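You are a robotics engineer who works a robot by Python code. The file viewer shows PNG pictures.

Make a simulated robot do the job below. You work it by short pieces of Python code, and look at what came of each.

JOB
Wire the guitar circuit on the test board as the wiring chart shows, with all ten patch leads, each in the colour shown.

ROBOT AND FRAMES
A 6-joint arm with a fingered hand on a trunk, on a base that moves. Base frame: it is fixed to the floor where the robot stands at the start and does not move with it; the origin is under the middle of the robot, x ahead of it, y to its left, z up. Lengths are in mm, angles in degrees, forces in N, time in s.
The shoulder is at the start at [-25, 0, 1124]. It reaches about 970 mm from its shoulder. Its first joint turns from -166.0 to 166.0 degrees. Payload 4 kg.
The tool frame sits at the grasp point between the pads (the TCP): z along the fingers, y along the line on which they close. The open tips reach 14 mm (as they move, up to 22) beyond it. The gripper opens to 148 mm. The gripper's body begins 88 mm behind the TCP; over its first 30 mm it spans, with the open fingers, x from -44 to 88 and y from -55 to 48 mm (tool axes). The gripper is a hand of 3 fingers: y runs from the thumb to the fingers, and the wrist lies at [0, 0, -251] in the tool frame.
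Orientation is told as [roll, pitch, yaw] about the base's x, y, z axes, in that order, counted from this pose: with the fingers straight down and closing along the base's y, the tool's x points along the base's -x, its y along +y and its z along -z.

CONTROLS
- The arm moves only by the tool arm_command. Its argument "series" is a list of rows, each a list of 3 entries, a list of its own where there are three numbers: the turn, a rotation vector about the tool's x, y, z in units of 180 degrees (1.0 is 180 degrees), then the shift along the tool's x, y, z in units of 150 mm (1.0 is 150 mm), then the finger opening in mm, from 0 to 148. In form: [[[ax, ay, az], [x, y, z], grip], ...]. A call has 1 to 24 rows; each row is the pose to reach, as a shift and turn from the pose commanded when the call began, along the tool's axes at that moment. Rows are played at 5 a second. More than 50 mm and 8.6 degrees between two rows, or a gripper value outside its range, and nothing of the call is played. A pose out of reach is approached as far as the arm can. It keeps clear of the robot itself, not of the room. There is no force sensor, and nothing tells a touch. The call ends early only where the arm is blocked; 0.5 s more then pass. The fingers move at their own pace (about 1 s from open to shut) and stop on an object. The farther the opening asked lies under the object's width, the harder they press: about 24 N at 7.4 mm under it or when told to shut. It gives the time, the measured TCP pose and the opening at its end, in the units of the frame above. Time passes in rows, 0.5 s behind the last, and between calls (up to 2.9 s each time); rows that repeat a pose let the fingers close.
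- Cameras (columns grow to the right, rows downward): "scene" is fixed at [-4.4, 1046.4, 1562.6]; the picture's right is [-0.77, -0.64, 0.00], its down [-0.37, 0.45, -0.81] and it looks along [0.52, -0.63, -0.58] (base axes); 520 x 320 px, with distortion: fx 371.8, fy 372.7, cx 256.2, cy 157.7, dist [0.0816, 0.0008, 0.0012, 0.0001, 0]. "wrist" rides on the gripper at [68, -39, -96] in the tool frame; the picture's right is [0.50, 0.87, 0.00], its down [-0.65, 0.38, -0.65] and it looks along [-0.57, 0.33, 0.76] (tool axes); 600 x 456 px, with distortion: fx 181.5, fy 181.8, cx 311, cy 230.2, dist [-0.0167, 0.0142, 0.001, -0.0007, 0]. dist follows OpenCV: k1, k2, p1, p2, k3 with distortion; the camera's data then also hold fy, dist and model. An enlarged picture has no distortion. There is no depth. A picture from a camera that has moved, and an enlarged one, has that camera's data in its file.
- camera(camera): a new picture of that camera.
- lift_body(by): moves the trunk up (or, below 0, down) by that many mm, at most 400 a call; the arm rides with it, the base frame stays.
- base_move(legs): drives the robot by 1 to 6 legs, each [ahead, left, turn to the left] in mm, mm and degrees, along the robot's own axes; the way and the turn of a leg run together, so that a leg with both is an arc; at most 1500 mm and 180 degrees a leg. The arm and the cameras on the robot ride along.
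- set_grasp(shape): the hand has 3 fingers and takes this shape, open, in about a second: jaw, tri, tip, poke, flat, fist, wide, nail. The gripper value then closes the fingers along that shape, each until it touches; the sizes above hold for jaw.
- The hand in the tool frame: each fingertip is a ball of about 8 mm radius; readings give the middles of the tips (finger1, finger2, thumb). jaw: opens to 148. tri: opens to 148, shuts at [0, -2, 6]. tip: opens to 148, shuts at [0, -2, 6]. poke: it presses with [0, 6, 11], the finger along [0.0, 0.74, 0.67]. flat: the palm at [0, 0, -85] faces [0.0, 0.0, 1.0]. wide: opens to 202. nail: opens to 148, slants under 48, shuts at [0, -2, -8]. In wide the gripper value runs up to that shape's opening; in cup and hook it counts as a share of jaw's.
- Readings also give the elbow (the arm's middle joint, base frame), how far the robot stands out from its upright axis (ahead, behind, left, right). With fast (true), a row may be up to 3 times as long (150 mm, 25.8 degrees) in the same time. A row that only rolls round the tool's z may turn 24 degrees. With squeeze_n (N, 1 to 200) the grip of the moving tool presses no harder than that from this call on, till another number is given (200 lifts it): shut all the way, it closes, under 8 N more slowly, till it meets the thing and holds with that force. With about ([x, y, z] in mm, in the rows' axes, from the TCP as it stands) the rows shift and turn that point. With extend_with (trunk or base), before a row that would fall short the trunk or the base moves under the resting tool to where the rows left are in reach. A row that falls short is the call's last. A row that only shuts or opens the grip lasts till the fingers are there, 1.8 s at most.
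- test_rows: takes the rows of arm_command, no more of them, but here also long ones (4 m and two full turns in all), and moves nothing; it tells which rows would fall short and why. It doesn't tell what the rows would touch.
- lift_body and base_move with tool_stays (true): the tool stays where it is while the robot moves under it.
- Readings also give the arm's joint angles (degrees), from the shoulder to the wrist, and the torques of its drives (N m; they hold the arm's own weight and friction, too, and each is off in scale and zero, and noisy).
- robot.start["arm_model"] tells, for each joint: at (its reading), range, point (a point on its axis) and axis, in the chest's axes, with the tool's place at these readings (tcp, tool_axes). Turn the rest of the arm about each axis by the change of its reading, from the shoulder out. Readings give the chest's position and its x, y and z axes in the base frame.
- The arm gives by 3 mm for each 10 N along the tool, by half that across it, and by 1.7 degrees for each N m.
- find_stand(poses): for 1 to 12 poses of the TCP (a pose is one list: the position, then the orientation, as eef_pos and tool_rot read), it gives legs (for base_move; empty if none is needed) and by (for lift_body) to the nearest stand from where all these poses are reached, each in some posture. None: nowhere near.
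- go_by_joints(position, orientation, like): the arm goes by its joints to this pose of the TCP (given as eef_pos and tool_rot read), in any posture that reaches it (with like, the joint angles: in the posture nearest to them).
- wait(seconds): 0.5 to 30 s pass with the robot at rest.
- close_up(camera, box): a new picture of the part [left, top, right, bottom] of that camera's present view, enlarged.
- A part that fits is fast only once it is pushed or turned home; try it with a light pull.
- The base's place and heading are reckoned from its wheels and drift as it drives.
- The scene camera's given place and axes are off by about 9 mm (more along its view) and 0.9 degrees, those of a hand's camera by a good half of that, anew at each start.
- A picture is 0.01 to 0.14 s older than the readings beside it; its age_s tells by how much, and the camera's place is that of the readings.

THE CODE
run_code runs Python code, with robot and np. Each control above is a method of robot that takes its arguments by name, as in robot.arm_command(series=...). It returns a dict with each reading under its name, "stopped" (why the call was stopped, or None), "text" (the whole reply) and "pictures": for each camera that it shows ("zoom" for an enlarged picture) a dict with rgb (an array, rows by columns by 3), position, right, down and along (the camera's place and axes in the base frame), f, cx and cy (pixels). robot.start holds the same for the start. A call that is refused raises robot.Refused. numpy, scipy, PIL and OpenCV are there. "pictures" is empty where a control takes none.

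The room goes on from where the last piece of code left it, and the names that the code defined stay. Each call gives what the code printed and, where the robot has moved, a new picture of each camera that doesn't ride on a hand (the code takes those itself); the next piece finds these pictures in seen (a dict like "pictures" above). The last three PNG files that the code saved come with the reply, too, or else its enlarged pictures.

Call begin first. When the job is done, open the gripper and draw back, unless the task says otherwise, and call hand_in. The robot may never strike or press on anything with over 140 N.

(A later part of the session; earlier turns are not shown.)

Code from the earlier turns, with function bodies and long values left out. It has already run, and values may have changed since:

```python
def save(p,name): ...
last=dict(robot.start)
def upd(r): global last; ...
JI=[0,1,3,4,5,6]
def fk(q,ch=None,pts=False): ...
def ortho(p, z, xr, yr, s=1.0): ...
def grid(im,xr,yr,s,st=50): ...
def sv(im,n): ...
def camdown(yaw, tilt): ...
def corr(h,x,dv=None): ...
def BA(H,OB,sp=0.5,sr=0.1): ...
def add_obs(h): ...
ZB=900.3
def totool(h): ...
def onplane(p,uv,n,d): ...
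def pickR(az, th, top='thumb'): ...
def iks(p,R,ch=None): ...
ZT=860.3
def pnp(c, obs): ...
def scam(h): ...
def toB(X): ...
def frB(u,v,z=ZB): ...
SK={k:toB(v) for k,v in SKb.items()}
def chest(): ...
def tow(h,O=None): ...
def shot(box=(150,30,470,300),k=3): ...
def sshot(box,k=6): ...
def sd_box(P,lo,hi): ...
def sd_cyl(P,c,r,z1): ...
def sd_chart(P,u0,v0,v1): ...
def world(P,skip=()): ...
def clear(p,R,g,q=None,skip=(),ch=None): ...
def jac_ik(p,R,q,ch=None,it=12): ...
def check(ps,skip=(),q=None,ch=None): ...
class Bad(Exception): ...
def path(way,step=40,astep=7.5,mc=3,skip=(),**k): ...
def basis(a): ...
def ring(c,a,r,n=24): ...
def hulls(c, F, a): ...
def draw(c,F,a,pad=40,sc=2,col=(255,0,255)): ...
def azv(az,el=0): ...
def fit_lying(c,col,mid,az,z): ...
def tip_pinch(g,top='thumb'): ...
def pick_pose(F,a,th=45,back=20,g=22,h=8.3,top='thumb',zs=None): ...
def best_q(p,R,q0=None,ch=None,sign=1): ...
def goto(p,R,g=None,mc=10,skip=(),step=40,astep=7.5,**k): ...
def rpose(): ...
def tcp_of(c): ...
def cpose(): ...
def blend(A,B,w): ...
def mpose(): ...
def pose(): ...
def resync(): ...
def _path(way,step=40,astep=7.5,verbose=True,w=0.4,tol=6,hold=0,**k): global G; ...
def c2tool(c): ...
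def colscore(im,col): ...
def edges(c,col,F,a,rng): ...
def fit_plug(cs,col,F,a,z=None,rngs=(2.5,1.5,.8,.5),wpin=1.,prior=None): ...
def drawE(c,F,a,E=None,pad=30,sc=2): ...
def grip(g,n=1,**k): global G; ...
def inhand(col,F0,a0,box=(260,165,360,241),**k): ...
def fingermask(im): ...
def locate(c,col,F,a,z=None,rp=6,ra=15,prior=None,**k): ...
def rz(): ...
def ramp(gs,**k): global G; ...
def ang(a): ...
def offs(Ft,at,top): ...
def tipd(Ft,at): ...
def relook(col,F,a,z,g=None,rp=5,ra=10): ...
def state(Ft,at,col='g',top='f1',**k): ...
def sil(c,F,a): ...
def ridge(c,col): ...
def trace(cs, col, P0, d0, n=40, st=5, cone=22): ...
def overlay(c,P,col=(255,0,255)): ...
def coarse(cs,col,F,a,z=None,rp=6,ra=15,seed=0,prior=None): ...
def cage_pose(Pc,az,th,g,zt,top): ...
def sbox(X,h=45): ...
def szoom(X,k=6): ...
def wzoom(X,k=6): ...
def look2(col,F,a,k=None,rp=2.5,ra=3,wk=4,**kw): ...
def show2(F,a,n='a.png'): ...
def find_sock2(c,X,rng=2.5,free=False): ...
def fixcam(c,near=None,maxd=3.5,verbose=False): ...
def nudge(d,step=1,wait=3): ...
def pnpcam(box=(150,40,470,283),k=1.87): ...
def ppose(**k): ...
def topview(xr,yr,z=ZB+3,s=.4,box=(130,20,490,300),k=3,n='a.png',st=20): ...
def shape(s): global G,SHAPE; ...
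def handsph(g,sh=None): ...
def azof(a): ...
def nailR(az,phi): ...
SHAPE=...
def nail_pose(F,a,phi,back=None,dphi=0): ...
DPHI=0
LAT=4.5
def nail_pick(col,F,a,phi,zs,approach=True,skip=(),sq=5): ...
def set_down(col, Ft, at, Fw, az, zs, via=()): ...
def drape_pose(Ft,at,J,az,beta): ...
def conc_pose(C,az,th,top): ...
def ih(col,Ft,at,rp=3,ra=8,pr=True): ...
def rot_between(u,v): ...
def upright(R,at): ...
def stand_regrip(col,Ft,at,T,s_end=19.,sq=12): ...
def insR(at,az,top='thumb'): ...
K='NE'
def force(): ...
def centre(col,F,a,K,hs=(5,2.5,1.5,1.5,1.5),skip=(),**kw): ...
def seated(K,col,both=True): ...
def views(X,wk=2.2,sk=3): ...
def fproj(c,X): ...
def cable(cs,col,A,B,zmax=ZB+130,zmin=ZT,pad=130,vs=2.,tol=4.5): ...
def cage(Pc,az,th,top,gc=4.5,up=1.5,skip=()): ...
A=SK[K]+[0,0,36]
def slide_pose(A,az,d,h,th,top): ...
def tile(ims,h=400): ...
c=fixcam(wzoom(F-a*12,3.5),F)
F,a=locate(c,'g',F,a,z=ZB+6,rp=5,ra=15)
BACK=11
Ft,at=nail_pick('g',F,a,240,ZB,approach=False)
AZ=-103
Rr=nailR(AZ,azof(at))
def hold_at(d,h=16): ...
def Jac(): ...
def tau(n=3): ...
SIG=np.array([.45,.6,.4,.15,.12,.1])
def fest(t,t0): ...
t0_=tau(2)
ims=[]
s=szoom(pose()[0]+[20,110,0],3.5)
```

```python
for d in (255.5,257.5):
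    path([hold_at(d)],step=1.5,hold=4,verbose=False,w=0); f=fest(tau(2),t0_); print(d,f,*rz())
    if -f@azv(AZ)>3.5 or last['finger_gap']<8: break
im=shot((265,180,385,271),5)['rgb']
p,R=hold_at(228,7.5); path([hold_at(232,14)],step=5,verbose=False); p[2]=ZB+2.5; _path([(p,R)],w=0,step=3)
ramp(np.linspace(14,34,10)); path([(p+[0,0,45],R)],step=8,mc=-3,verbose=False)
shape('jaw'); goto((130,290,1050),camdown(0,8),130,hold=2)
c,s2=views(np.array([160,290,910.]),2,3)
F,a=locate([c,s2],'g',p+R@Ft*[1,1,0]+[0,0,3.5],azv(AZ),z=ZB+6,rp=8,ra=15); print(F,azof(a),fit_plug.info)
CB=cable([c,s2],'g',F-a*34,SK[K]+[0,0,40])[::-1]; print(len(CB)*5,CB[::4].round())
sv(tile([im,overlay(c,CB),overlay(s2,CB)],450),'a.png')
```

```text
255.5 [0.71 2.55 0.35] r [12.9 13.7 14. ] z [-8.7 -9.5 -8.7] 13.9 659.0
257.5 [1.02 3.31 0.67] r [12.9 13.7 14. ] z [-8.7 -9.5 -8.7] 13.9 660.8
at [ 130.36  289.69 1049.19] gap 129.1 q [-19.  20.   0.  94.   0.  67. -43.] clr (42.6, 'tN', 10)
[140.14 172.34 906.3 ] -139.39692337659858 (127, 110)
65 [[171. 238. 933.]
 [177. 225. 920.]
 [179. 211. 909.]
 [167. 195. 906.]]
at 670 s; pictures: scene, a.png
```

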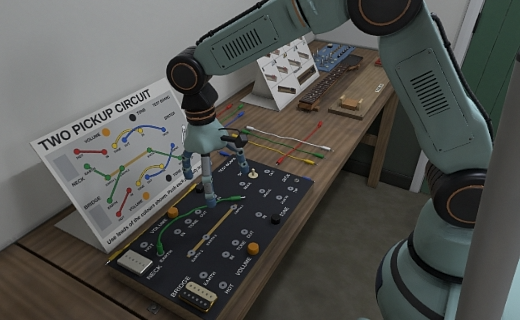

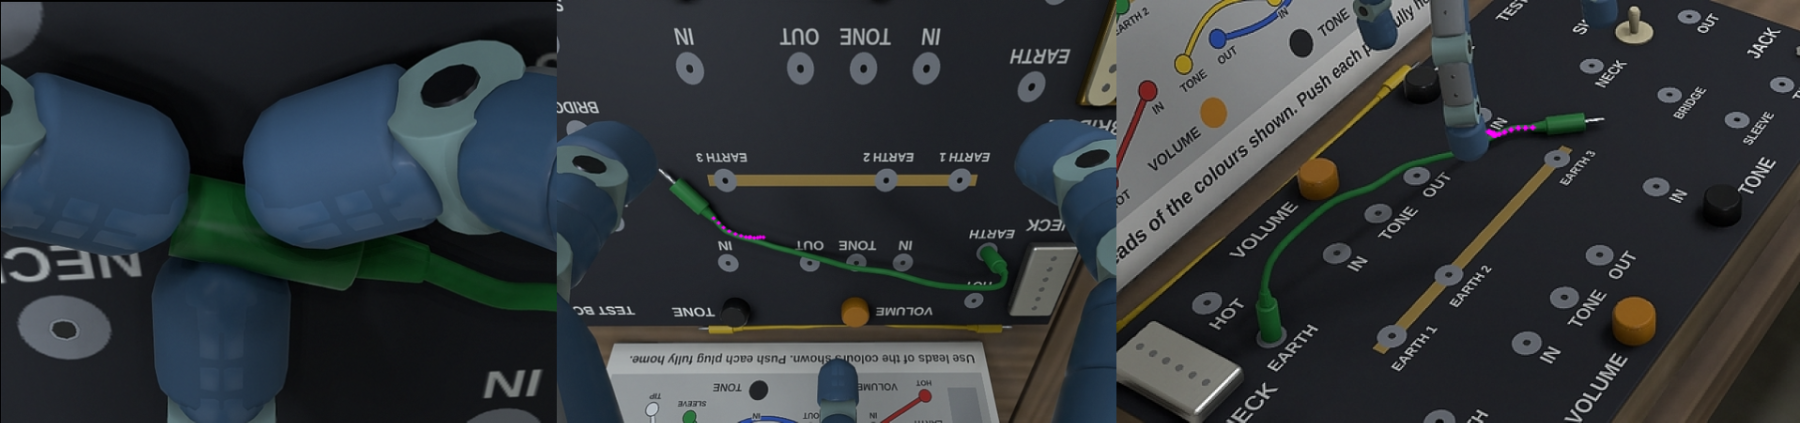

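```python
path([((130,290,1130),pose()[1])],hold=1,verbose=False)
s2=fixcam(szoom(np.array([160,290,910.]),3))
CB=cable([c,s2],'g',F-a*34,SK[K]+[0,0,40])[::-1]; print(len(CB)*5,CB[::4].round())
i=max(j for j in range(len(CB)) if CB[j,2]>ZB+19); Pc=CB[i]; d=CB[i+3]-CB[i-3]; az=azof(d); print(i,Pc,az,np.degrees(np.arcsin(d[2]/np.linalg.norm(d))))
assert 200<len(CB)*5<270
p,R,ims=cage(Pc,az,40,'thumb',gc=4.5)
AZ=azof(F-a*34-A); d0=np.linalg.norm(Pc-A); print(AZ,d0); t0_=tau(2)
ss=[]
for d in (200,220,230,238):
    path([slide_pose(A,AZ,d,15,45,'thumb')],step=3,astep=2,hold=1,mc=-1,verbose=False,w=0); 
    if d==200: t0_=tau(2)
    f=fest(tau(2),t0_); print(d,f,*rz())
    ims.append(shot((250,140,370,231),5)['rgb'])
    if -f@azv(AZ)>3 or last['finger_gap']<1.5: break
sv(tile(ims[2:],450),'a.png'); save(szoom(pose()[0]+[0,40,-10],4),'b.png')
```

```text
250 [[200. 417. 941.]
 [200. 402. 953.]
 [200. 382. 954.]
 [197. 362. 956.]
 [192. 343. 955.]
 [192. 325. 947.]
 [191. 306. 942.]
 [188. 287. 938.]
 [188. 270. 928.]
 [188. 252. 918.]
 [187. 234. 910.]
 [181. 215. 909.]
 [170. 199. 907.]]
35 [187.95 256.78 920.46] -90.00488124736037 -28.183325770390542
  cage r [8.2 9.6 9.8] z [5.2 4.8 4.2] 6.5 681.1
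-98.44988092038547 161.95402793642845
200 [-0.23  0.07  0.15] r [8.2 9.5 9.2] z [5.2 4.9 4.6] 5.8 686.1
220 [-0.3   2.45  1.02] r [ 8.6 11.1  9.2] z [4.8 6.  4.6] 6.2 688.4
230 [-0.14  1.33  0.73] r [ 8.6 11.1  9.2] z [4.8 6.  4.6] 6.2 690.1
238 [-0.59  0.94  1.33] r [ 8.6 10.3  9.2] z [4.8 6.8 4.6] 6.1 691.5
at 692 s; pictures: scene, a.png, b.png
```

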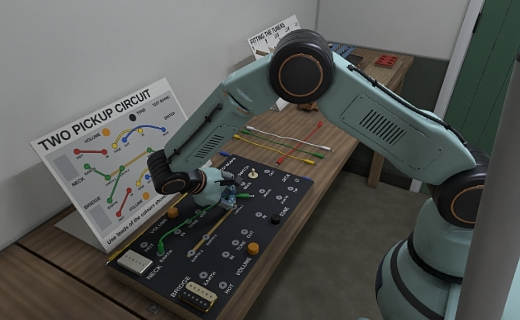

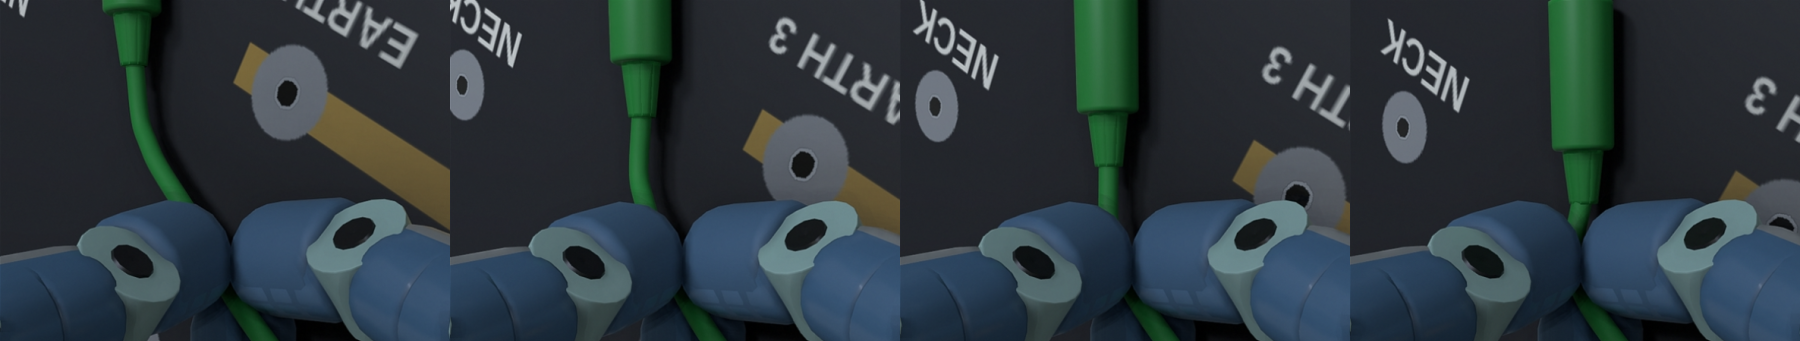

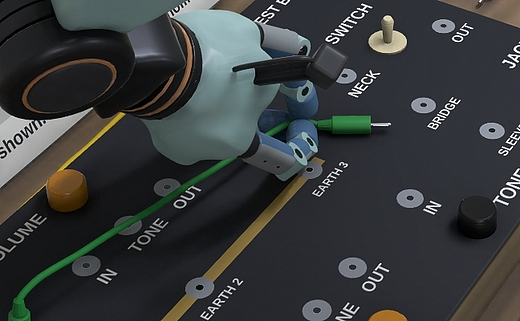

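```python
ims=[]
for d,h in ((243,16),(247,18),(251,21),(255,24),(258,27)):
    path([slide_pose(A,AZ,d,h,45,'thumb')],step=2,astep=2,hold=1,mc=-1,verbose=False,w=0)
    f=fest(tau(2),t0_); print(d,f,*rz())
    ims.append(shot((255,150,365,234),5.4)['rgb'])
    if -f@azv(AZ)>4 or last['finger_gap']<1.5: break
sv(tile(ims,450),'a.png'); save(szoom(pose()[0]+[0,0,-10],6),'b.png')
```

```text
243 [-0.09  1.84  0.78] r [ 8.6 10.8  9.2] z [4.8 4.7 4.6] 6.1 693.5
247 [-0.05  2.79  1.28] r [ 8.6 10.8  9.2] z [4.8 4.7 4.6] 6.1 695.2
251 [0.22 4.49 1.01] r [ 7.4 11.2  9.2] z [3.8 6.2 4.6] 6.4 696.7
at 697 s; pictures: scene, a.png, b.png
```

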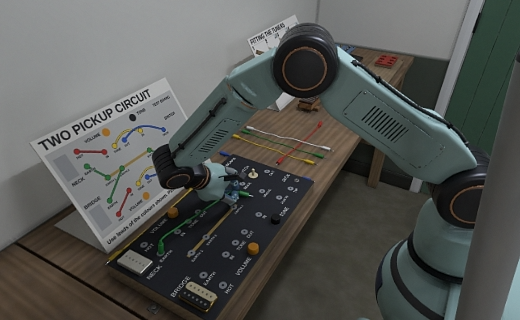

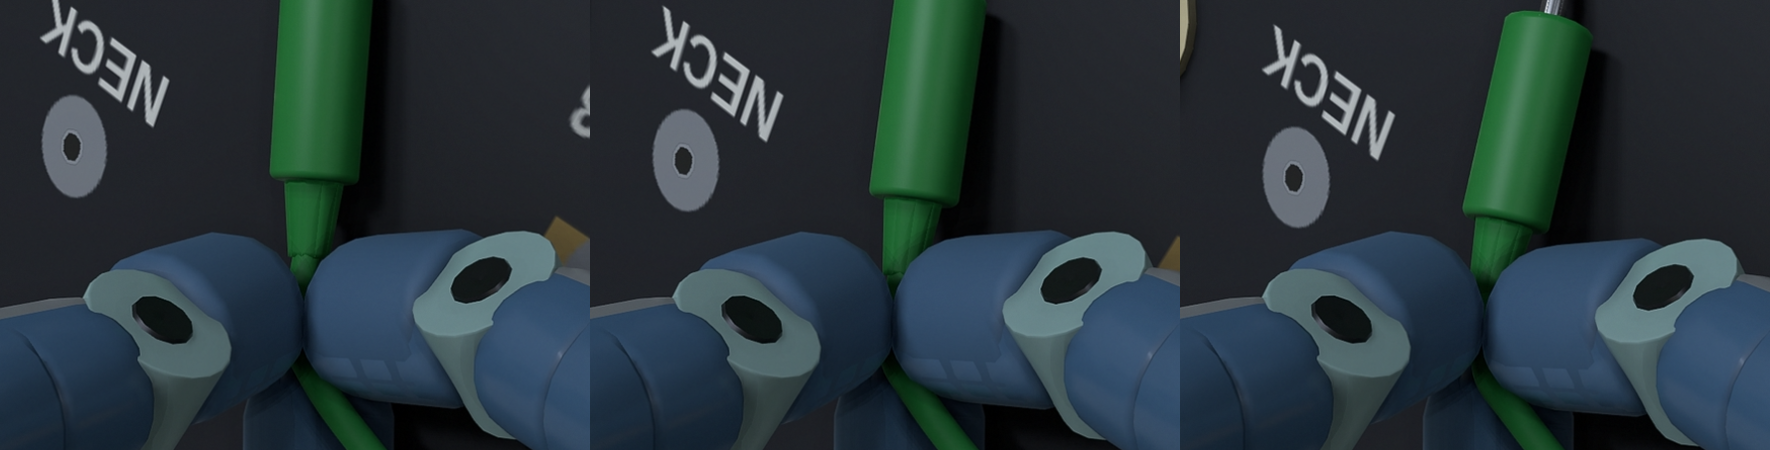

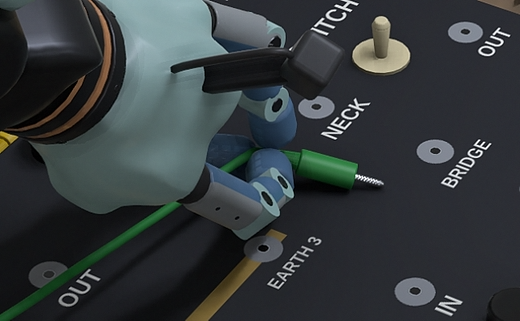

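```python
ims=[]
ramp([7.5,8.5,9.5,9.5,9.5,9.5]); f=fest(tau(2),t0_); print(f,*rz()); ims.append(shot((255,150,365,234),5.4)['rgb'])
for d,h in ((254,23),(257,25)):
    path([slide_pose(A,AZ,d,h,45,'thumb')],step=1.5,astep=2,hold=1,mc=-1,verbose=False,w=0)
    f=fest(tau(2),t0_); print(d,f,*rz())
    ims.append(shot((255,150,365,234),5.4)['rgb'])
    if -f@azv(AZ)>1.5: break
sv(tile(ims,450),'a.png'); save(szoom(pose()[0]+[0,0,-10],6),'b.png')
```

```text
[-0.89 -3.28  0.6 ] r [14.  12.8 13. ] z [5.8 5.6 5.6] 8.8 698.5
254 [-0.86 -3.07  0.59] r [12.1 13.7 13. ] z [5.6 5.7 5.6] 9.6 700.3
257 [-0.87 -3.39  0.98] r [12.3 12.3 13. ] z [5.1 6.3 5.6] 9.7 702.2
at 702 s; pictures: scene, a.png, b.png
```

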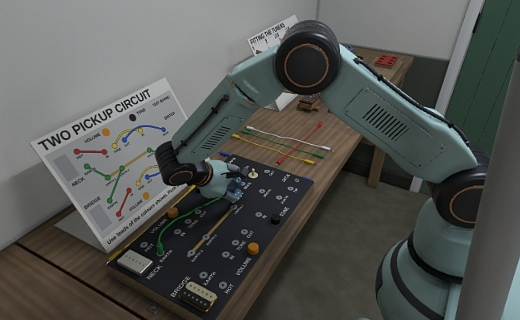

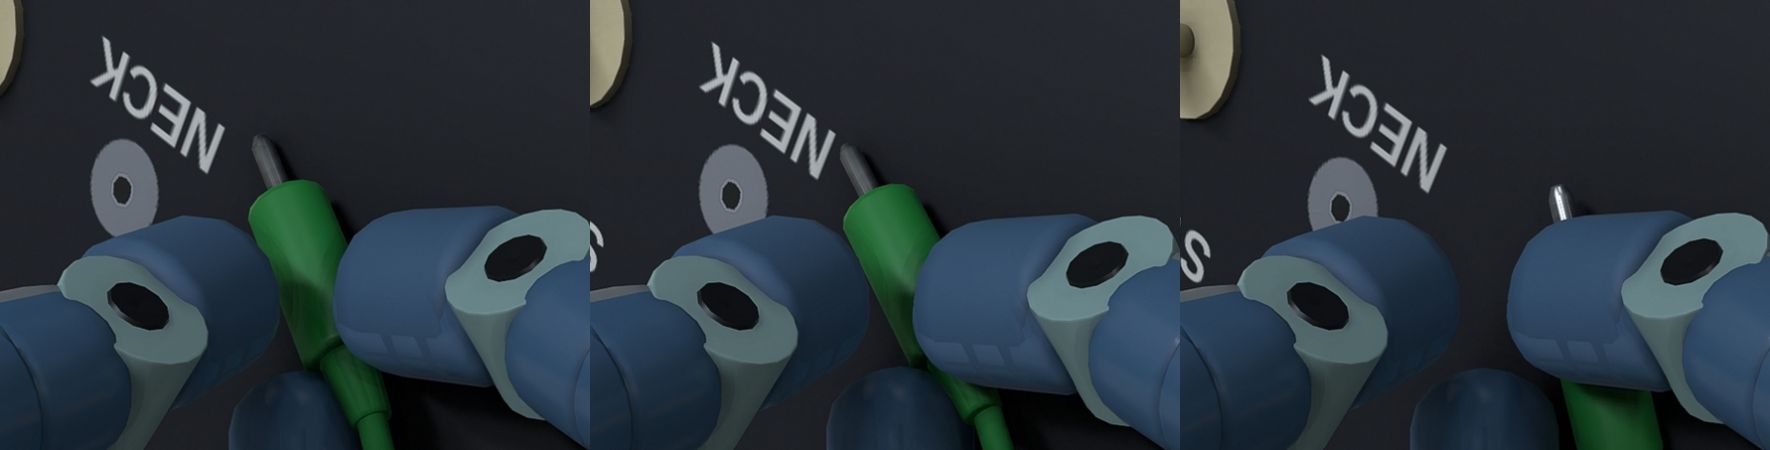

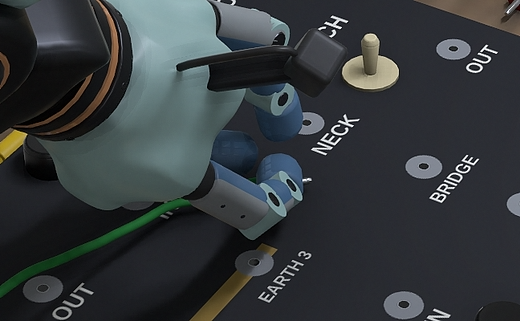

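```python
ramp(np.linspace(12,30,6)); pp,RR=pose(); path([(pp+[0,0,70],RR)],step=10,mc=-1,verbose=False)
def survey(X,hand=None,wk=2,sk=3):
    X=np.array(X,float); hp=np.array([X[0]-25,X[1],1120.]) if hand is None else np.array(hand,float)
    if SHAPE!='jaw': shape('jaw')
    goto(hp,camdown(0,8),135,hold=2,verbose=False)
    return views(X,wk,sk)
def lead2(col,K,Fg,azg,c,s2,rp=10,ra=25):
    F,a=locate([c,s2],col,np.array([Fg[0],Fg[1],ZB+6]),azv(azg),z=ZB+6,rp=rp,ra=ra); print('  plug',F,round(azof(a)),fit_plug.info)
    CB=cable([c,s2],col,F-a*34,SK[K]+[0,0,40])[::-1]; print('  cable',len(CB)*5,[tuple(x) for x in CB[::5].round().astype(int).tolist()])
    sv(tile([overlay(c,np.vstack([CB,F])),overlay(s2,np.vstack([CB,F]))],500),'a.png'); return F,a,CB
c,s2=survey((165,290,910),wk=2.5); seated('NE','g',False)
F,a,CB=lead2('g','NE',(155,170),-100,c,s2)
```

```text
seated NE [-0.02 -0.41  0.26] [-0.    0.03 -1.  ] (54, 51)
  plug [150.77 166.43 906.3 ] -138 (127, 111)
  cable 250 [(200, 415, 941), (198, 395, 956), (196, 372, 960), (194, 347, 956), (192, 324, 949), (190, 300, 945), (190, 276, 936), (190, 253, 926), (190, 230, 918), (187, 206, 911)]
at 708 s; pictures: scene, a.png
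```

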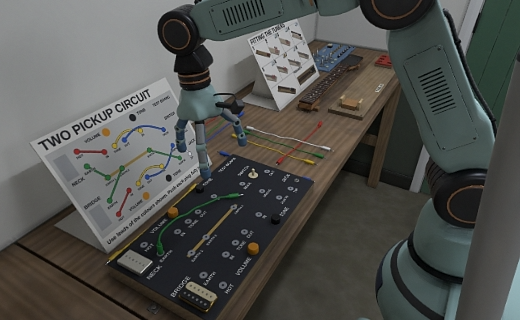

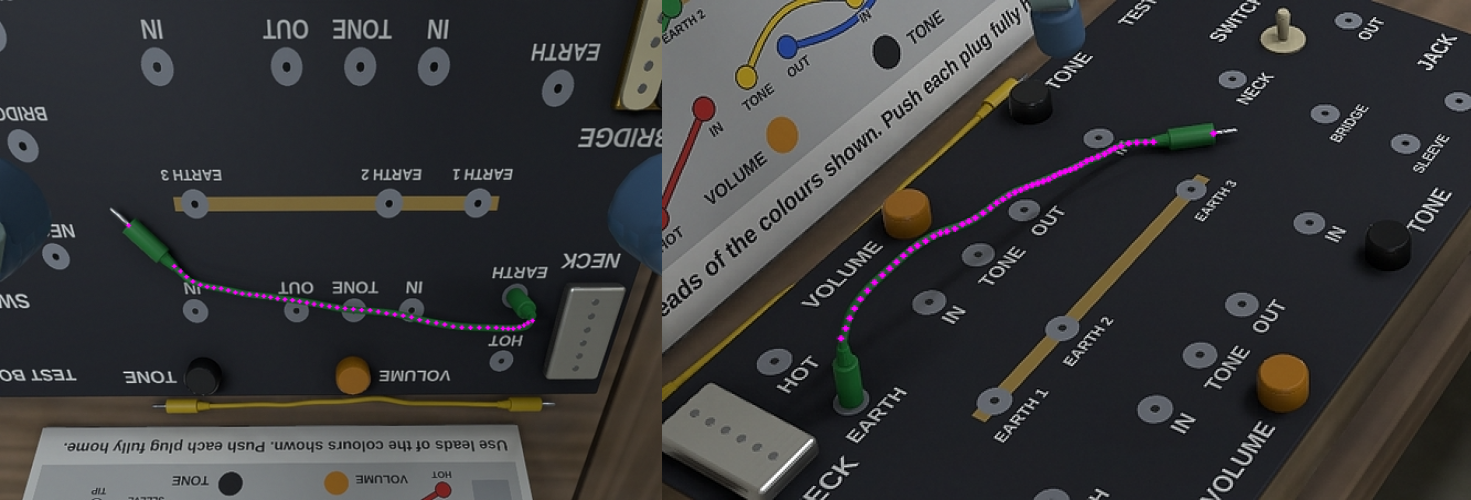

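```python
def cage(Pc,az,th,top,gc=5,up=1.5,skip=(),sq=1):
    p,R=conc_pose(Pc+[0,0,-up],az,th,top)
    goto(p+[0,0,55],R,22,hold=2,verbose=False,skip=skip)
    path([(p+[0,0,15],R)],hold=1,w=.6,step=12,verbose=False,skip=skip); path([(p,R)],hold=1,w=0,step=5,mc=-1,verbose=False,skip=skip)
    box=(255,150,365,234); ims=[shot(box,5.4)['rgb']]
    ramp(list(np.linspace(22,gc,18))+[gc]*4,squeeze_n=sq); print('  cage',*rz()); ims.append(shot(box,5.4)['rgb'])
    return p,R,ims
def slide(col,K,F,a,CB,top='thumb',th=45,hmin=18.5,AZ=None,skip=(),hs=15.5):
    A=SK[K]+[0,0,36]
    i=min(len(CB)-5,max(j for j in range(len(CB)) if CB[j,2]>ZB+hmin)); Pc=CB[i]; d=CB[min(i+3,len(CB)-1)]-CB[i-3]
    p,R,ims=cage(Pc,azof(d),th-5,top,skip=skip); t0=tau(3)
    AZ=azof(F-a*34-A) if AZ is None else AZ; d=np.linalg.norm(Pc-A); print('  ring at',Pc,'d',round(d),'AZ',round(AZ))
    Fp,ap=F,a; hit=0
    while d<262:
        d=min(d+25,225) if d<224 else d+(7 if d<236 else 3.5)
        path([slide_pose(A,AZ,d,hs+max(0,d-240)*.4,th,top)],step=2.5,astep=2,hold=1,mc=-1.5,verbose=False,w=0,skip=skip)
        f=fest(tau(2),t0); T=-f@azv(AZ); msg=''
        if d>222:
            c=shot((245,120,385,226),4.2); Cc=tcp_of(c)[0]+tcp_of(c)[1][:,2]*5
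            if hit==0: Fp=np.r_[(Cc+azv(AZ)*(252-d))[:2],ZB+6]+azv(azof(ap))*36
            Fp,ap=locate(c,col,Fp,ap,rp=6 if hit==0 else 3,ra=20 if hit==0 else 8,prior=lambda F,a:[(min(F[2]-6*np.hypot(a[0],a[1]),F[2]+13*a[2]-1)-ZB)/.5]); hit=1
            gapd=np.linalg.norm(Fp-ap*36-Cc); msg=f'tail {gapd:.1f} {fit_plug.info}'; ims.append(c['rgb'])
        print(f'  d {d:.0f} T {T:.1f} up {f[2]:.1f}',*rz(),msg)
        if T>5.5 or last['finger_gap']<1 or (hit and (gapd<5.5 or (gapd<9 and T>3.5))): break
    sv(tile(ims[-4:],450),'a.png'); return A,AZ,d,Fp,ap
A,AZ,d,F,a=slide('g','NE',F,a,CB,AZ=-98)
```

```text
cage r [ 9.4 11.6 10.9] z [5.8 5.  6.2] 7.2 717.0
  ring at [189.86 234.64 919.56] d 184 AZ -98
  d 209 T 2.2 up 0.4 r [ 9.4 10.3 10.6] z [5.8 4.9 6.2] 6.6 721.3 
  d 225 T 1.5 up 0.4 r [ 9.4 10.3 10.6] z [5.8 4.9 6.2] 6.6 723.6 tail 24.0 (63, 54)
  d 232 T 1.3 up 0.2 r [11.6 11.  10.6] z [5.8 5.4 6.2] 4.7 725.1 tail 13.5 (64, 51)
  d 239 T 2.7 up 1.1 r [10.5 10.4 10.6] z [6.  6.6 6.2] 5.2 727.0 tail 12.3 (64, 51)
  d 242 T 3.1 up 0.8 r [11.3 10.2 10.6] z [6.  6.4 6.2] 6.1 728.6 tail 9.4 (63, 61)
  d 246 T 1.3 up 0.6 r [10.8 10.7 10.6] z [5.3 5.9 6.2] 5.2 730.1 tail 9.5 (41, 29)
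  d 250 T 2.3 up 1.0 r [10.2 10.7 10.6] z [5.7 5.9 6.2] 5.5 731.6 tail 4.6 (42, 31)
at 732 s; pictures: scene, a.png
```

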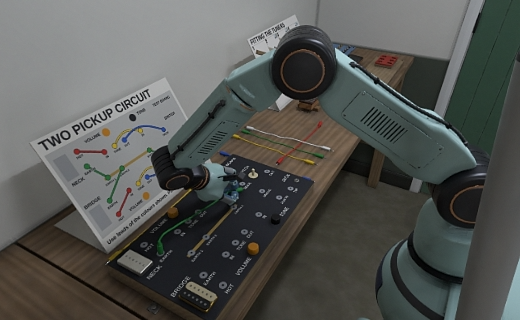

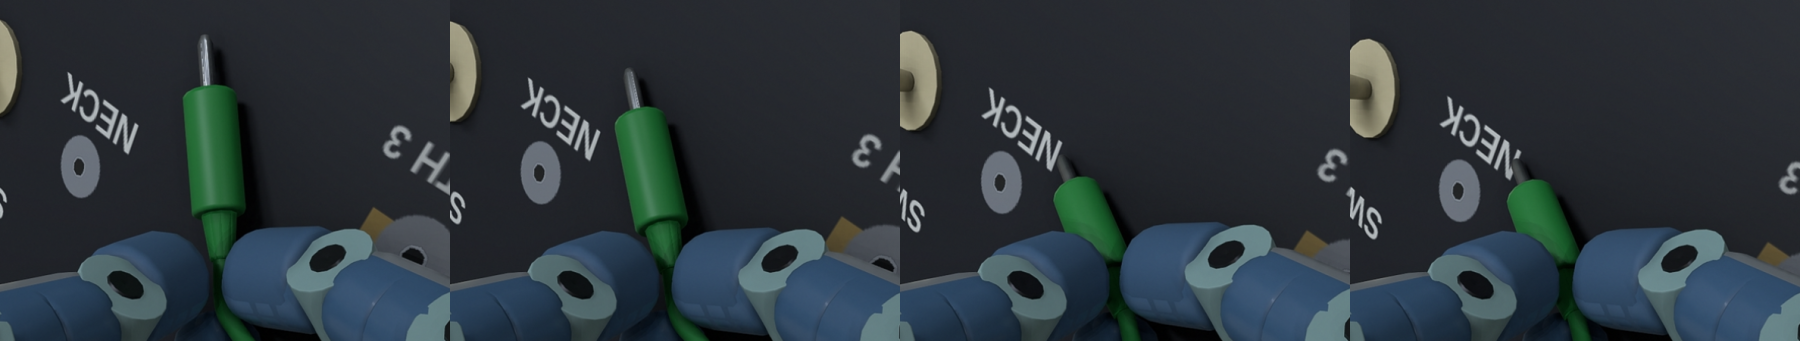

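```python
pp,RR=cpose(); Ft,at=ih('g',RR.T@(F-pp),RR.T@a,rp=3,ra=8); print(last['fingertips']); print('relief mid',Ft-at*31)
s=szoom(pose()[0]+[0,0,-10],6); sv(tile([drawE(ih.c,Ft,at,fit_plug.E[0],pad=80),s['rgb']],600),'a.png')
```

```text
[  4.41 -12.27  37.64] [ 0.16 -0.44  0.88] ang 28.1 s [-35.3 -38.2 -29.2] d [10.1  7.6 12.7] (41, 34) r [10.2 10.7 10.6] z [5.7 5.9 6.2] 5.5 731.6
[[8.7, 5.4, 5.7], [-8.9, 5.9, 5.9], [-0.2, -10.6, 6.2]]
relief mid [-0.53  1.5  10.3 ]
at 732 s; pictures: a.png
```

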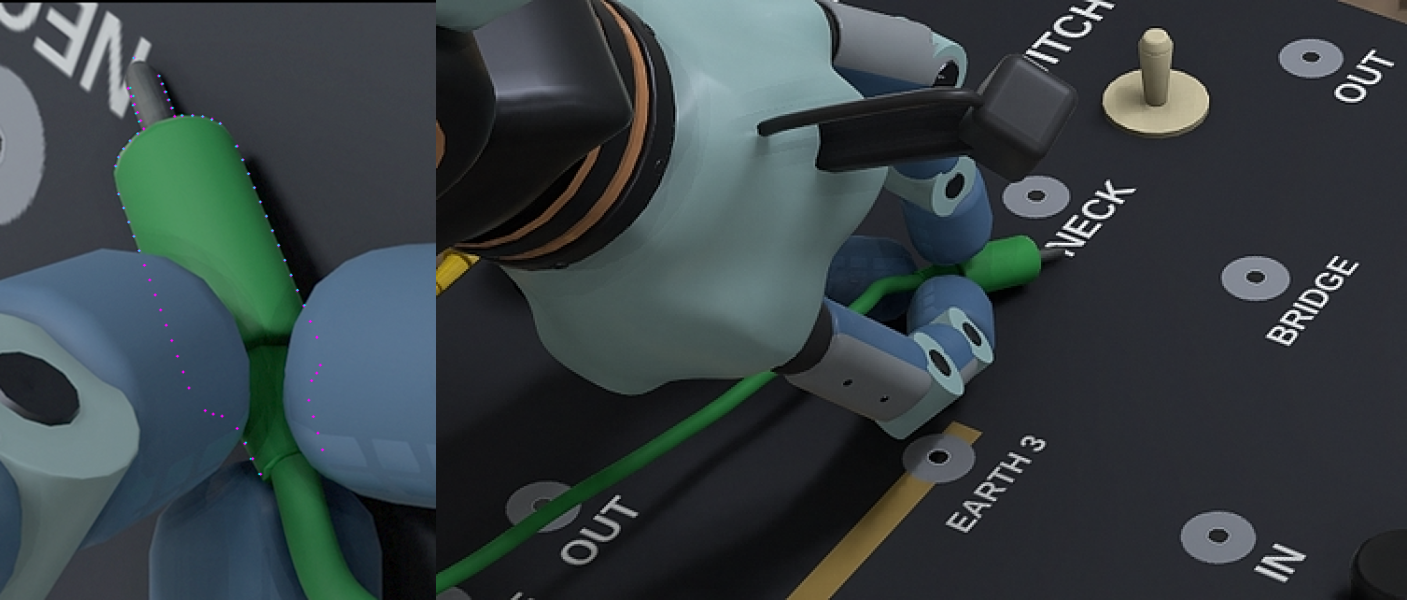

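```python
import inspect
names='upd pose rpose cpose mpose resync path _path goto nudge best_q iks jac_ik clear world grip ramp shape rz camdown pickR conc_pose cage slide slide_pose nailR nail_pose nail_pick set_down drape_pose upright insR rot_between stand_regrip shot sshot wzoom szoom views survey topview fixcam pnpcam ppose tcp_of c2tool locate fit_plug drawE ih tipd look2 show2 centre seated cable lead2 overlay ortho grid tile sv save force tau fest azv azof toB'.split()
Ft,at=ih('g',Ft,at)
sv(np.hstack([shot((245,120,385,226),4.2)['rgb'],ih.c['rgb'][:445]]) if False else tile([shot((245,120,385,226),4.2)['rgb'],ih.c['rgb']],450),'a.png')
print(A,AZ,pose()[0],last['joint angles'])
```

```text
   [  4.41 -12.26  37.64] [ 0.16 -0.44  0.88] ang 28.2 s [-35.3 -38.2 -29.2] d [10.2  7.6 12.7] (41, 34) r [10.2 10.7 10.6] z [5.7 5.9 6.2] 5.5 731.6
[199.09 417.57 936.3 ] -98 [165.04 175.26 923.84] [-23.1, 42.5, 0.0, 89.5, -43.0, 73.8, -34.8]
at 732 s; pictures: a.png
```

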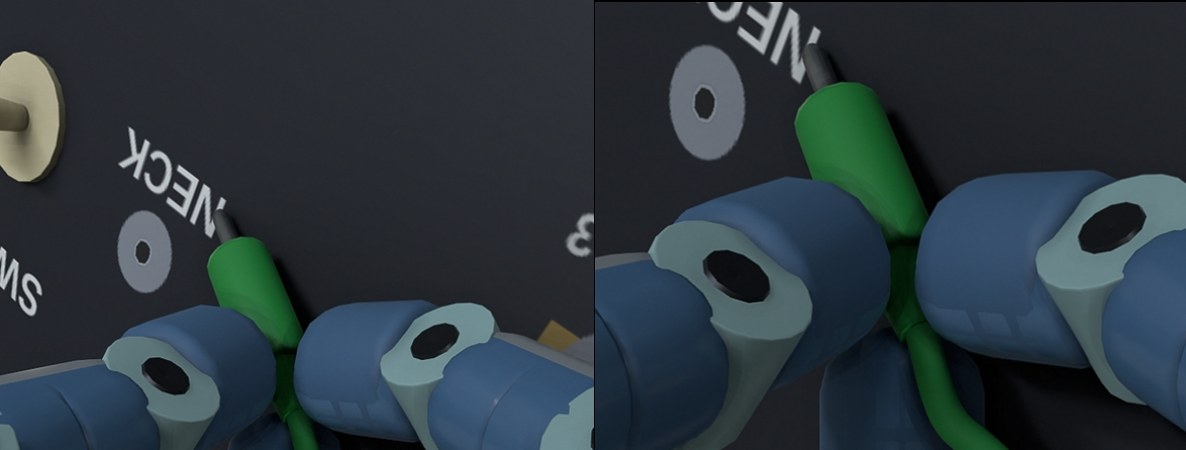

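```python
path([slide_pose(A,AZ,252.5,21,45,'thumb')],step=1.5,astep=2,hold=1,mc=-1.5,verbose=False,w=0)
Ft,at=ih('g',Ft,at); i1=ih.c['rgb']
grip(0,4,squeeze_n=6); Ft,at=ih('g',Ft,at); i2=ih.c['rgb']
sv(np.hstack([i1,i2]),'a.png')
```

```text
[  0.48 -10.53  39.57] [ 0.08 -0.42  0.9 ] ang 25.5 s [-35.5 -37.3 -30.1] d [11.6  6.4 14.3] (40, 30) r [10.4  9.9 10.6] z [6.9 6.  6.2] 4.7 732.7
   [ 0.17 -9.39 38.85] [ 0.05 -0.44  0.9 ] ang 26.4 s [-34.4 -36.2 -32.7] d [10.8  7.8 10.6] (34, 30) r [10.2 10.3  4.4] z [6.7 6.  4.8] 0.0 733.9
at 734 s; pictures: scene, a.png
```

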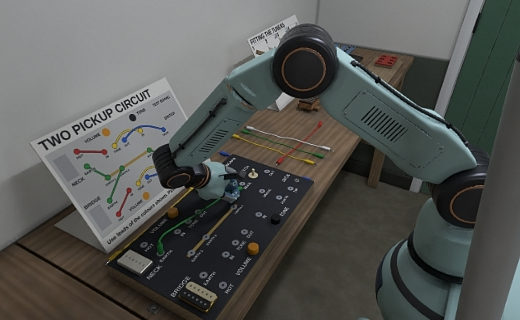

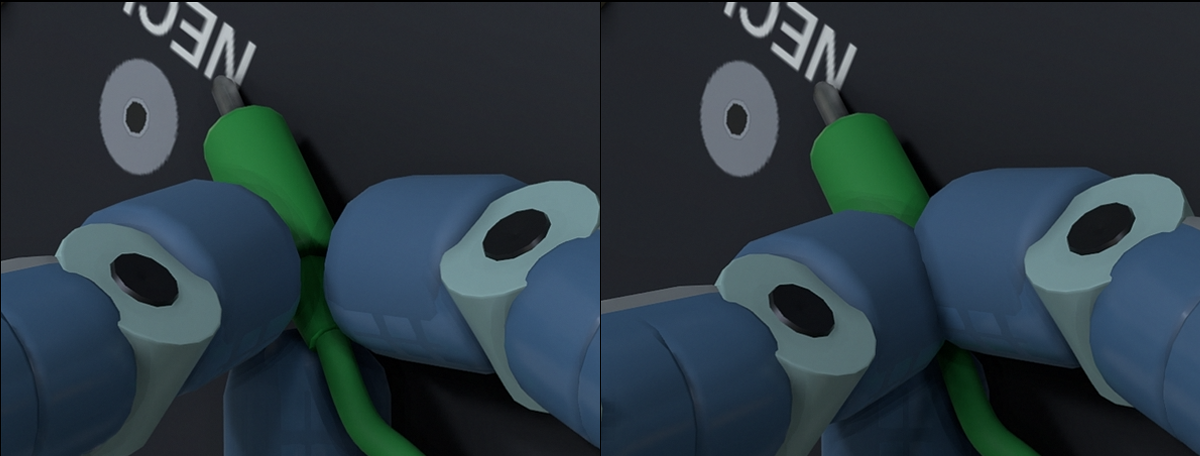

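```python
p,R=pose()
path([(p-azv(AZ)*8+[0,0,6],R)],step=2.5,hold=1,mc=-1.5,verbose=False,w=0)
Ft,at=ih('g',Ft,at); i1=ih.c['rgb']
path([(p-azv(AZ)*25+[0,0,25],R)],step=4,hold=1,mc=-1.5,verbose=False,w=0)
Ft,at=ih('g',Ft,at); i2=ih.c['rgb']
sv(np.hstack([i1,i2]),'a.png')
```

```text
[-0.47 -7.6  39.82] [ 0.02 -0.38  0.92] ang 22.4 s [-34.6 -36.2 -33.6] d [11.   8.  10.4] (30, 29) r [10.1 10.3  4.4] z [6.6 6.  4.8] 0.0 735.4
   [-0.82 -7.35 40.15] [ 0.01 -0.37  0.93] ang 21.8 s [-35.6 -36.4 -33.9] d [10.8  7.9 10.4] (27, 27) r [ 9.5 10.3  4.4] z [5.8 6.  4.8] 0.0 737.2
at 737 s; pictures: scene, a.png
```

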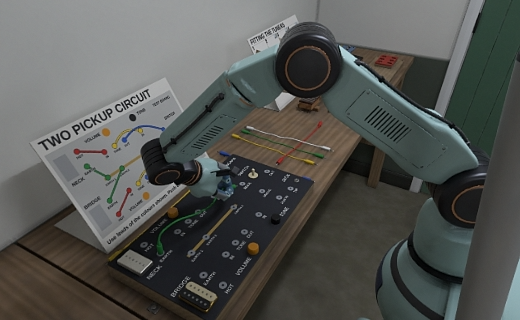

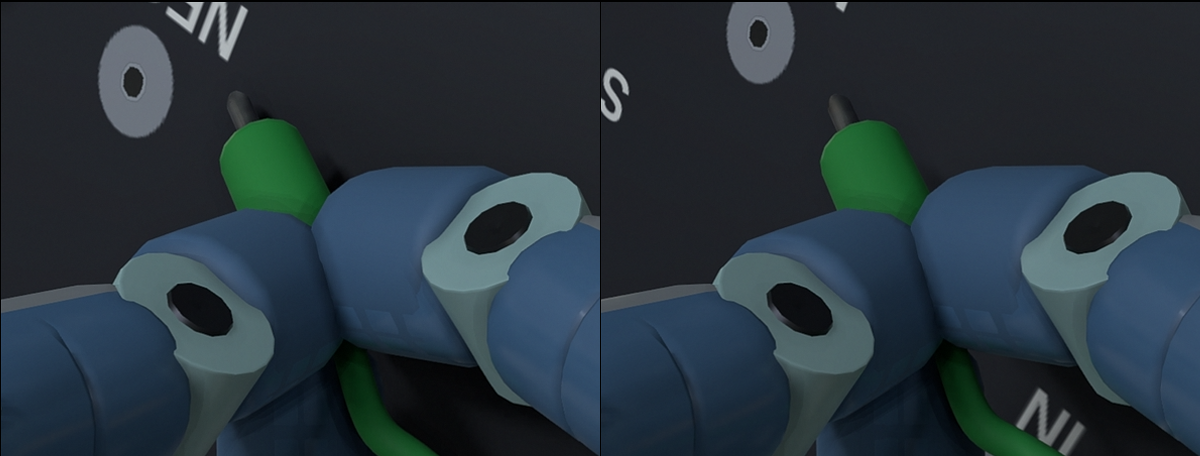

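```python
Ri=insR(at,-90)
print(best_q(np.array([139,382,960.]),Ri))
path([(np.array([160,250,990.]),blend(pose(),(pose()[0],Ri),.5)[1]),(np.array([150,330,1060.]),Ri)],step=15,astep=5,hold=1)
Ft,at=ih('g',Ft,at); i1=ih.c['rgb']
s1=szoom(np.array([150,400,970.]),2.5)['rgb']
path([(np.array([135,480,1060.]),Ri),(np.array([130,570,1000.]),Ri)],step=20,hold=1)
s2=szoom(np.array([150,450,950.]),2.5)['rgb']
Ft,at=ih('g',Ft,at); 
sv(tile([s1,s2,ih.c['rgb']],400),'a.png')
```

```text
[-18.96  24.38   0.   105.72  29.55  38.88 -95.35]
at [ 150.33  330.84 1060.5 ] gap 0.0 q [-13.  16.   0. 101.  24.  54. -92.] clr (40.2, 'board', 10)
   [ 15.5  -12.59   9.69] [ 0.33 -0.48  0.82] ang 35.3 s [-12.6 -19.4 -13.1] d [11.7 23.4 13.2] (15, 8) r [ 8.1 10.3  4.4] z [6.1 6.  4.8] 0.0 740.6
at [ 129.82  569.74 1000.29] gap 0.0 q [-38.  32.   0.  86.  18.  44. -65.] clr (100.6, 'puB', 24)
   [ 6.69 -6.51  5.77] [ 0.35 -0.39  0.85] ang 31.8 s [ -3.2 -10.1  -4.1] d [ 8.1 14.3  6.2] (0, 0) r [7.1 8.5 3.4] z [6.  4.4 5.2] 0.0 743.9
at 744 s; pictures: scene, a.png
```

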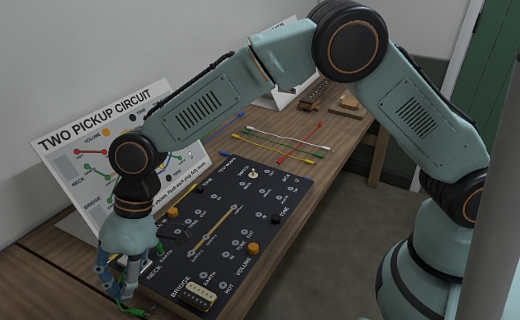

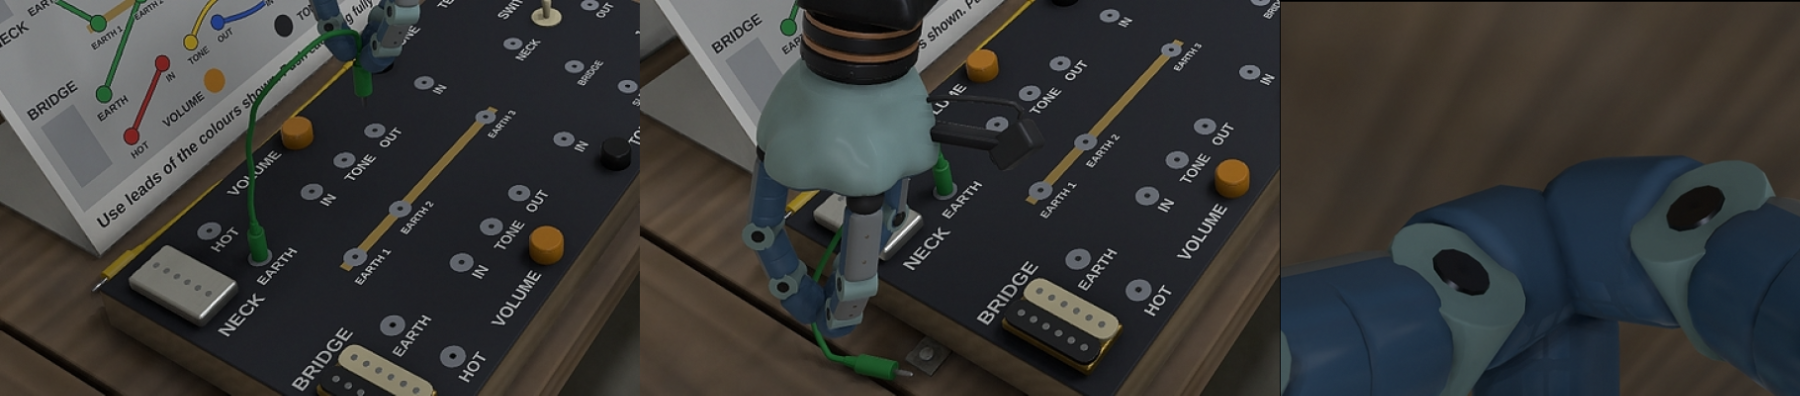

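```python
s=szoom(np.array([130,560,980.]),5); c=shot((150,60,470,400),1.8)
sv(tile([s['rgb'],c['rgb']],600),'a.png'); print(rz())
```

```text
('r', array([7.1, 8.5, 3.4]), 'z', array([6. , 4.4, 5.2]), 0.0, 743.9)
at 746 s; pictures: a.png
```

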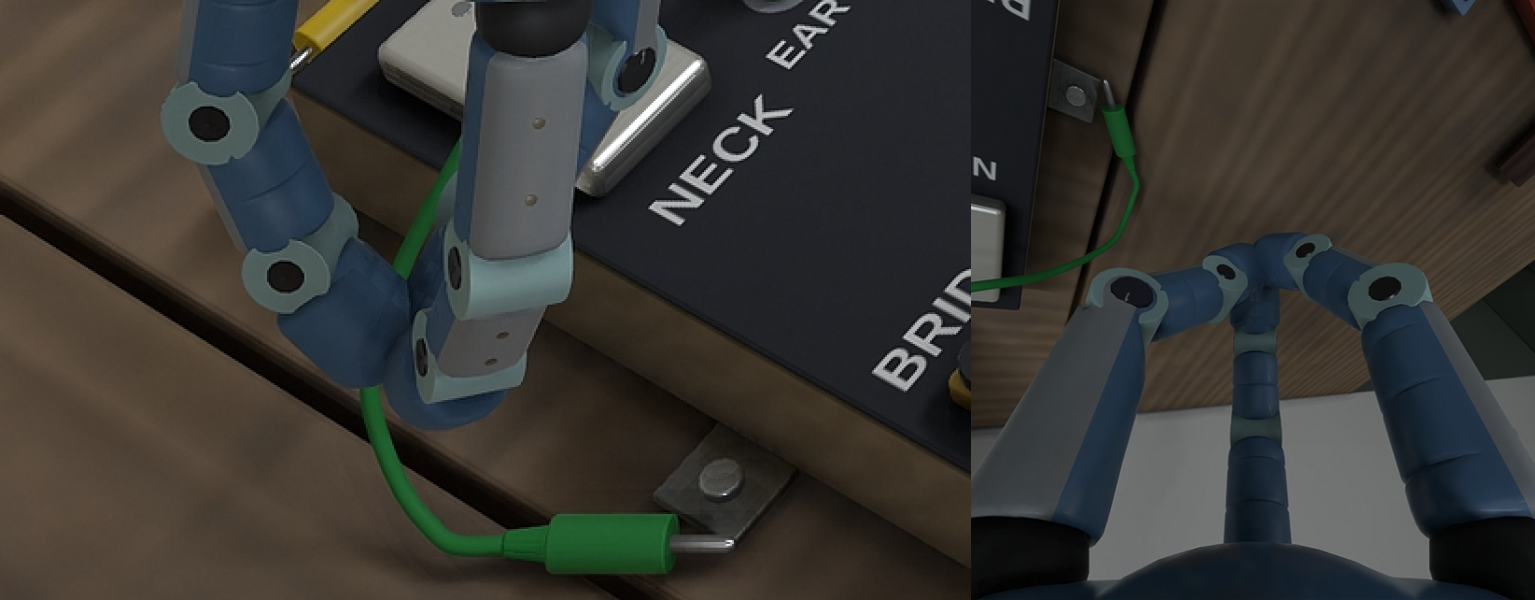

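```python
grip(60,1,squeeze_n=200)
c,s2=survey([130,510,ZT+6],hand=[100,510,1060],wk=1.8,sk=3)
F,a=locate([c,s2],'g',np.array([72,522,ZT+6]),azv(-160),z=ZT+6,rp=14,ra=25); print(F,azof(a),fit_plug.info,c.get('fix'),s2.get('fix'))
sv(grid(ortho(c,ZT+1,(-30,300),(400,640),.4),(-30,300),(400,640),.4,20),'b.png')
sv(tile([drawE(c,F,a,fit_plug.E[0],pad=200),s2['rgb']],500),'a.png')
print(BACK,LAT,DPHI)
```

```text
[137.18 526.76 865.43] -150.1564327416107 (130, 106) [0.62 0.   0.  ] [ 0.14 -0.15  0.  ]
11 4.5 0
at 749 s; pictures: scene, b.png, a.png
```

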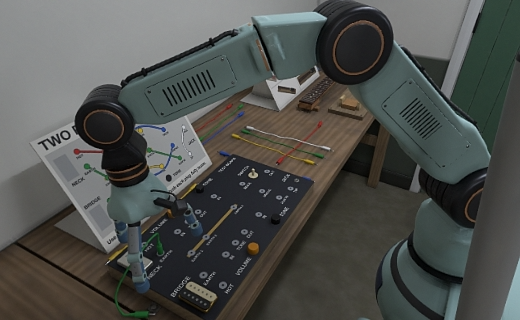

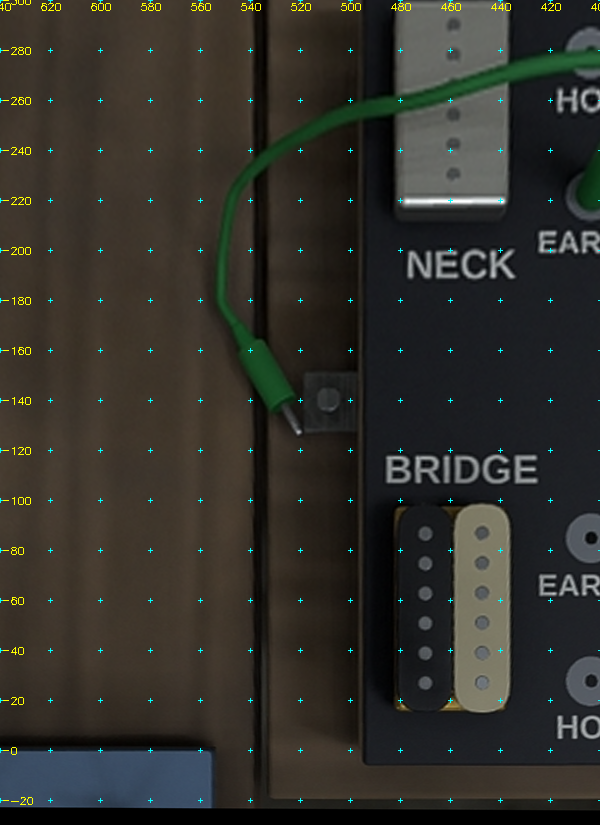

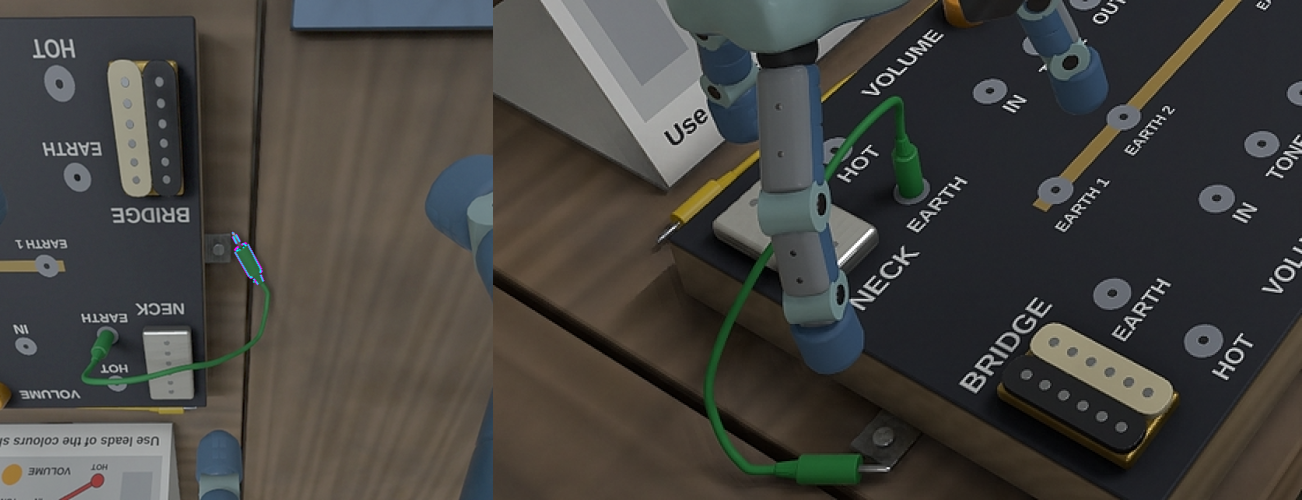

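```python
c=shot((60,0,560,380),1.6)
sv(grid(ortho(c,ZT+1,(-150,400),(300,900),.8),(-150,400),(300,900),.8,50),'a.png')
print(last['text'][-900:])
for X in ([-45,418,880],[-45,300,880],[-45,200,880],[-45,100,880]):
    print(X,best_q(np.array(X,float),pickR(180,0,'thumb')),best_q(np.array(X,float),pickR(180,0,'f1')),best_q(np.array(X,float),pickR(180,0,'f2')))
```

```text
t: 749.1
eef_pos: [420.8, 816.5, 1060.3]
tool_rot: [-4.1, 7.0, -20.3]
finger_gap: 132.4
shape: jaw
fingertips: [[64.7, 37.9, 6.5], [-64.5, 38.4, 6.1], [-0.1, -75.6, 6.2]]
joint angles: [-41.0, 31.9, 0.0, 73.2, 0.1, 75.3, -20.2]
joint torques: [-0.81, -21.46, -0.18, -7.38, 0.11, 0.15, -0.08]
elbow: [240.7, 564.2, 1395.5]
joints allow a turn about the tool's z of: [190.0, -150.0]
trunk travel left (down, up): [-273.0, 44.0]
robot x, y, heading: [83.4, 384.8, 8.7]
stands out: [496.0, 279.0, 455.0, 260.0]
chest position: [27.8, 377.6, 1126.8]
chest axes: [[0.9794, 0.1508, -0.1343], [-0.1522, 0.9884, 0.0], [0.1328, 0.0205, 0.9909]]
[-45, 418, 880] [-45.19  24.3    0.   125.58 -12.9   25.22  55.24] [-45.19  24.3    0.   125.58 -12.92  25.22 -64.74] None
[-45, 300, 880] [-29.99  17.44   0.   138.38 -12.61  17.89  40.39] [-29.99  17.44   0.   138.38 -12.62  17.89 -79.59] [-29.99  17.44   0.   138.37 -12.61  17.89 160.39]
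[-45, 200, 880] [-12.39  14.09   0.   144.35  -6.71  14.11  17.4 ] [ -12.4    14.09    0.    144.35   -6.82   14.11 -102.48] [-12.39  14.09   0.   144.34  -6.78  14.12 137.47]
[-45, 100, 880] [  7.49  13.85   0.   144.67   4.18  13.87 -12.86] [   7.48   13.85    0.    144.67    4.13   13.86 -132.82] [  7.49  13.85   0.   144.66   4.19  13.87 107.12]
at 749 s; pictures: a.png
```

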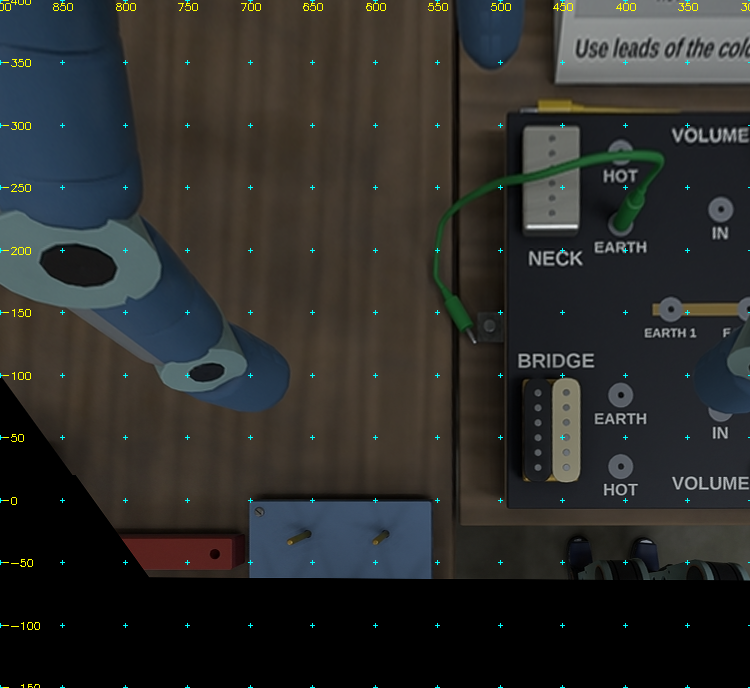

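```python
_world0=world
def world(P,skip=()):
    D=_world0(P,skip)
    D['bench2']=sd_box(P,(-700,534,780),(600,1500,ZT)); D['jig2']=sd_box(P,(-200,553,800),(2,820,ZT+50))
    if 'bench' in skip: D.pop('bench2')
    return D
def finger_pose(X,az,k='thumb',g=135,th=0):
    # fingertip k has its middle at X; that finger stands on the side 'az' of the hand
    R=pickR(az,th,k); f={'thumb':270,'f1':30,'f2':150}[k]
    t=np.array([np.cos(np.radians(f)),np.sin(np.radians(f)),0])*(g/2+8)+[0,0,6]
    return np.array(X,float)-R@t,R
for k in ('thumb','f1','f2'):
    p,R=finger_pose([162,514,ZT+10],-85,k); print(k,p,best_q(p,R),clear(p,R,135)[:3])
```

```text
thumb [155.42 589.21 876.3 ] [-43.95  55.15   0.    60.34  -6.22  59.08 -49.51] [(1.5, 'bench', 0), (1.5, 'bench2', 0), (6.0, 'board', 24)]
f1 [155.42 589.21 876.3 ] [ -43.95   55.18    0.     60.28   -6.23   59.11 -169.5 ] [(1.5, 'bench', 0), (1.5, 'bench2', 10), (6.0, 'board', 4)]
f2 [155.42 589.21 876.3 ] [-43.95  55.15   0.    60.33  -6.23  59.09  70.5 ] [(1.5, 'bench', 0), (1.5, 'bench2', 0), (6.0, 'board', 14)]
at 749 s; pictures: none, as the robot has not moved
```

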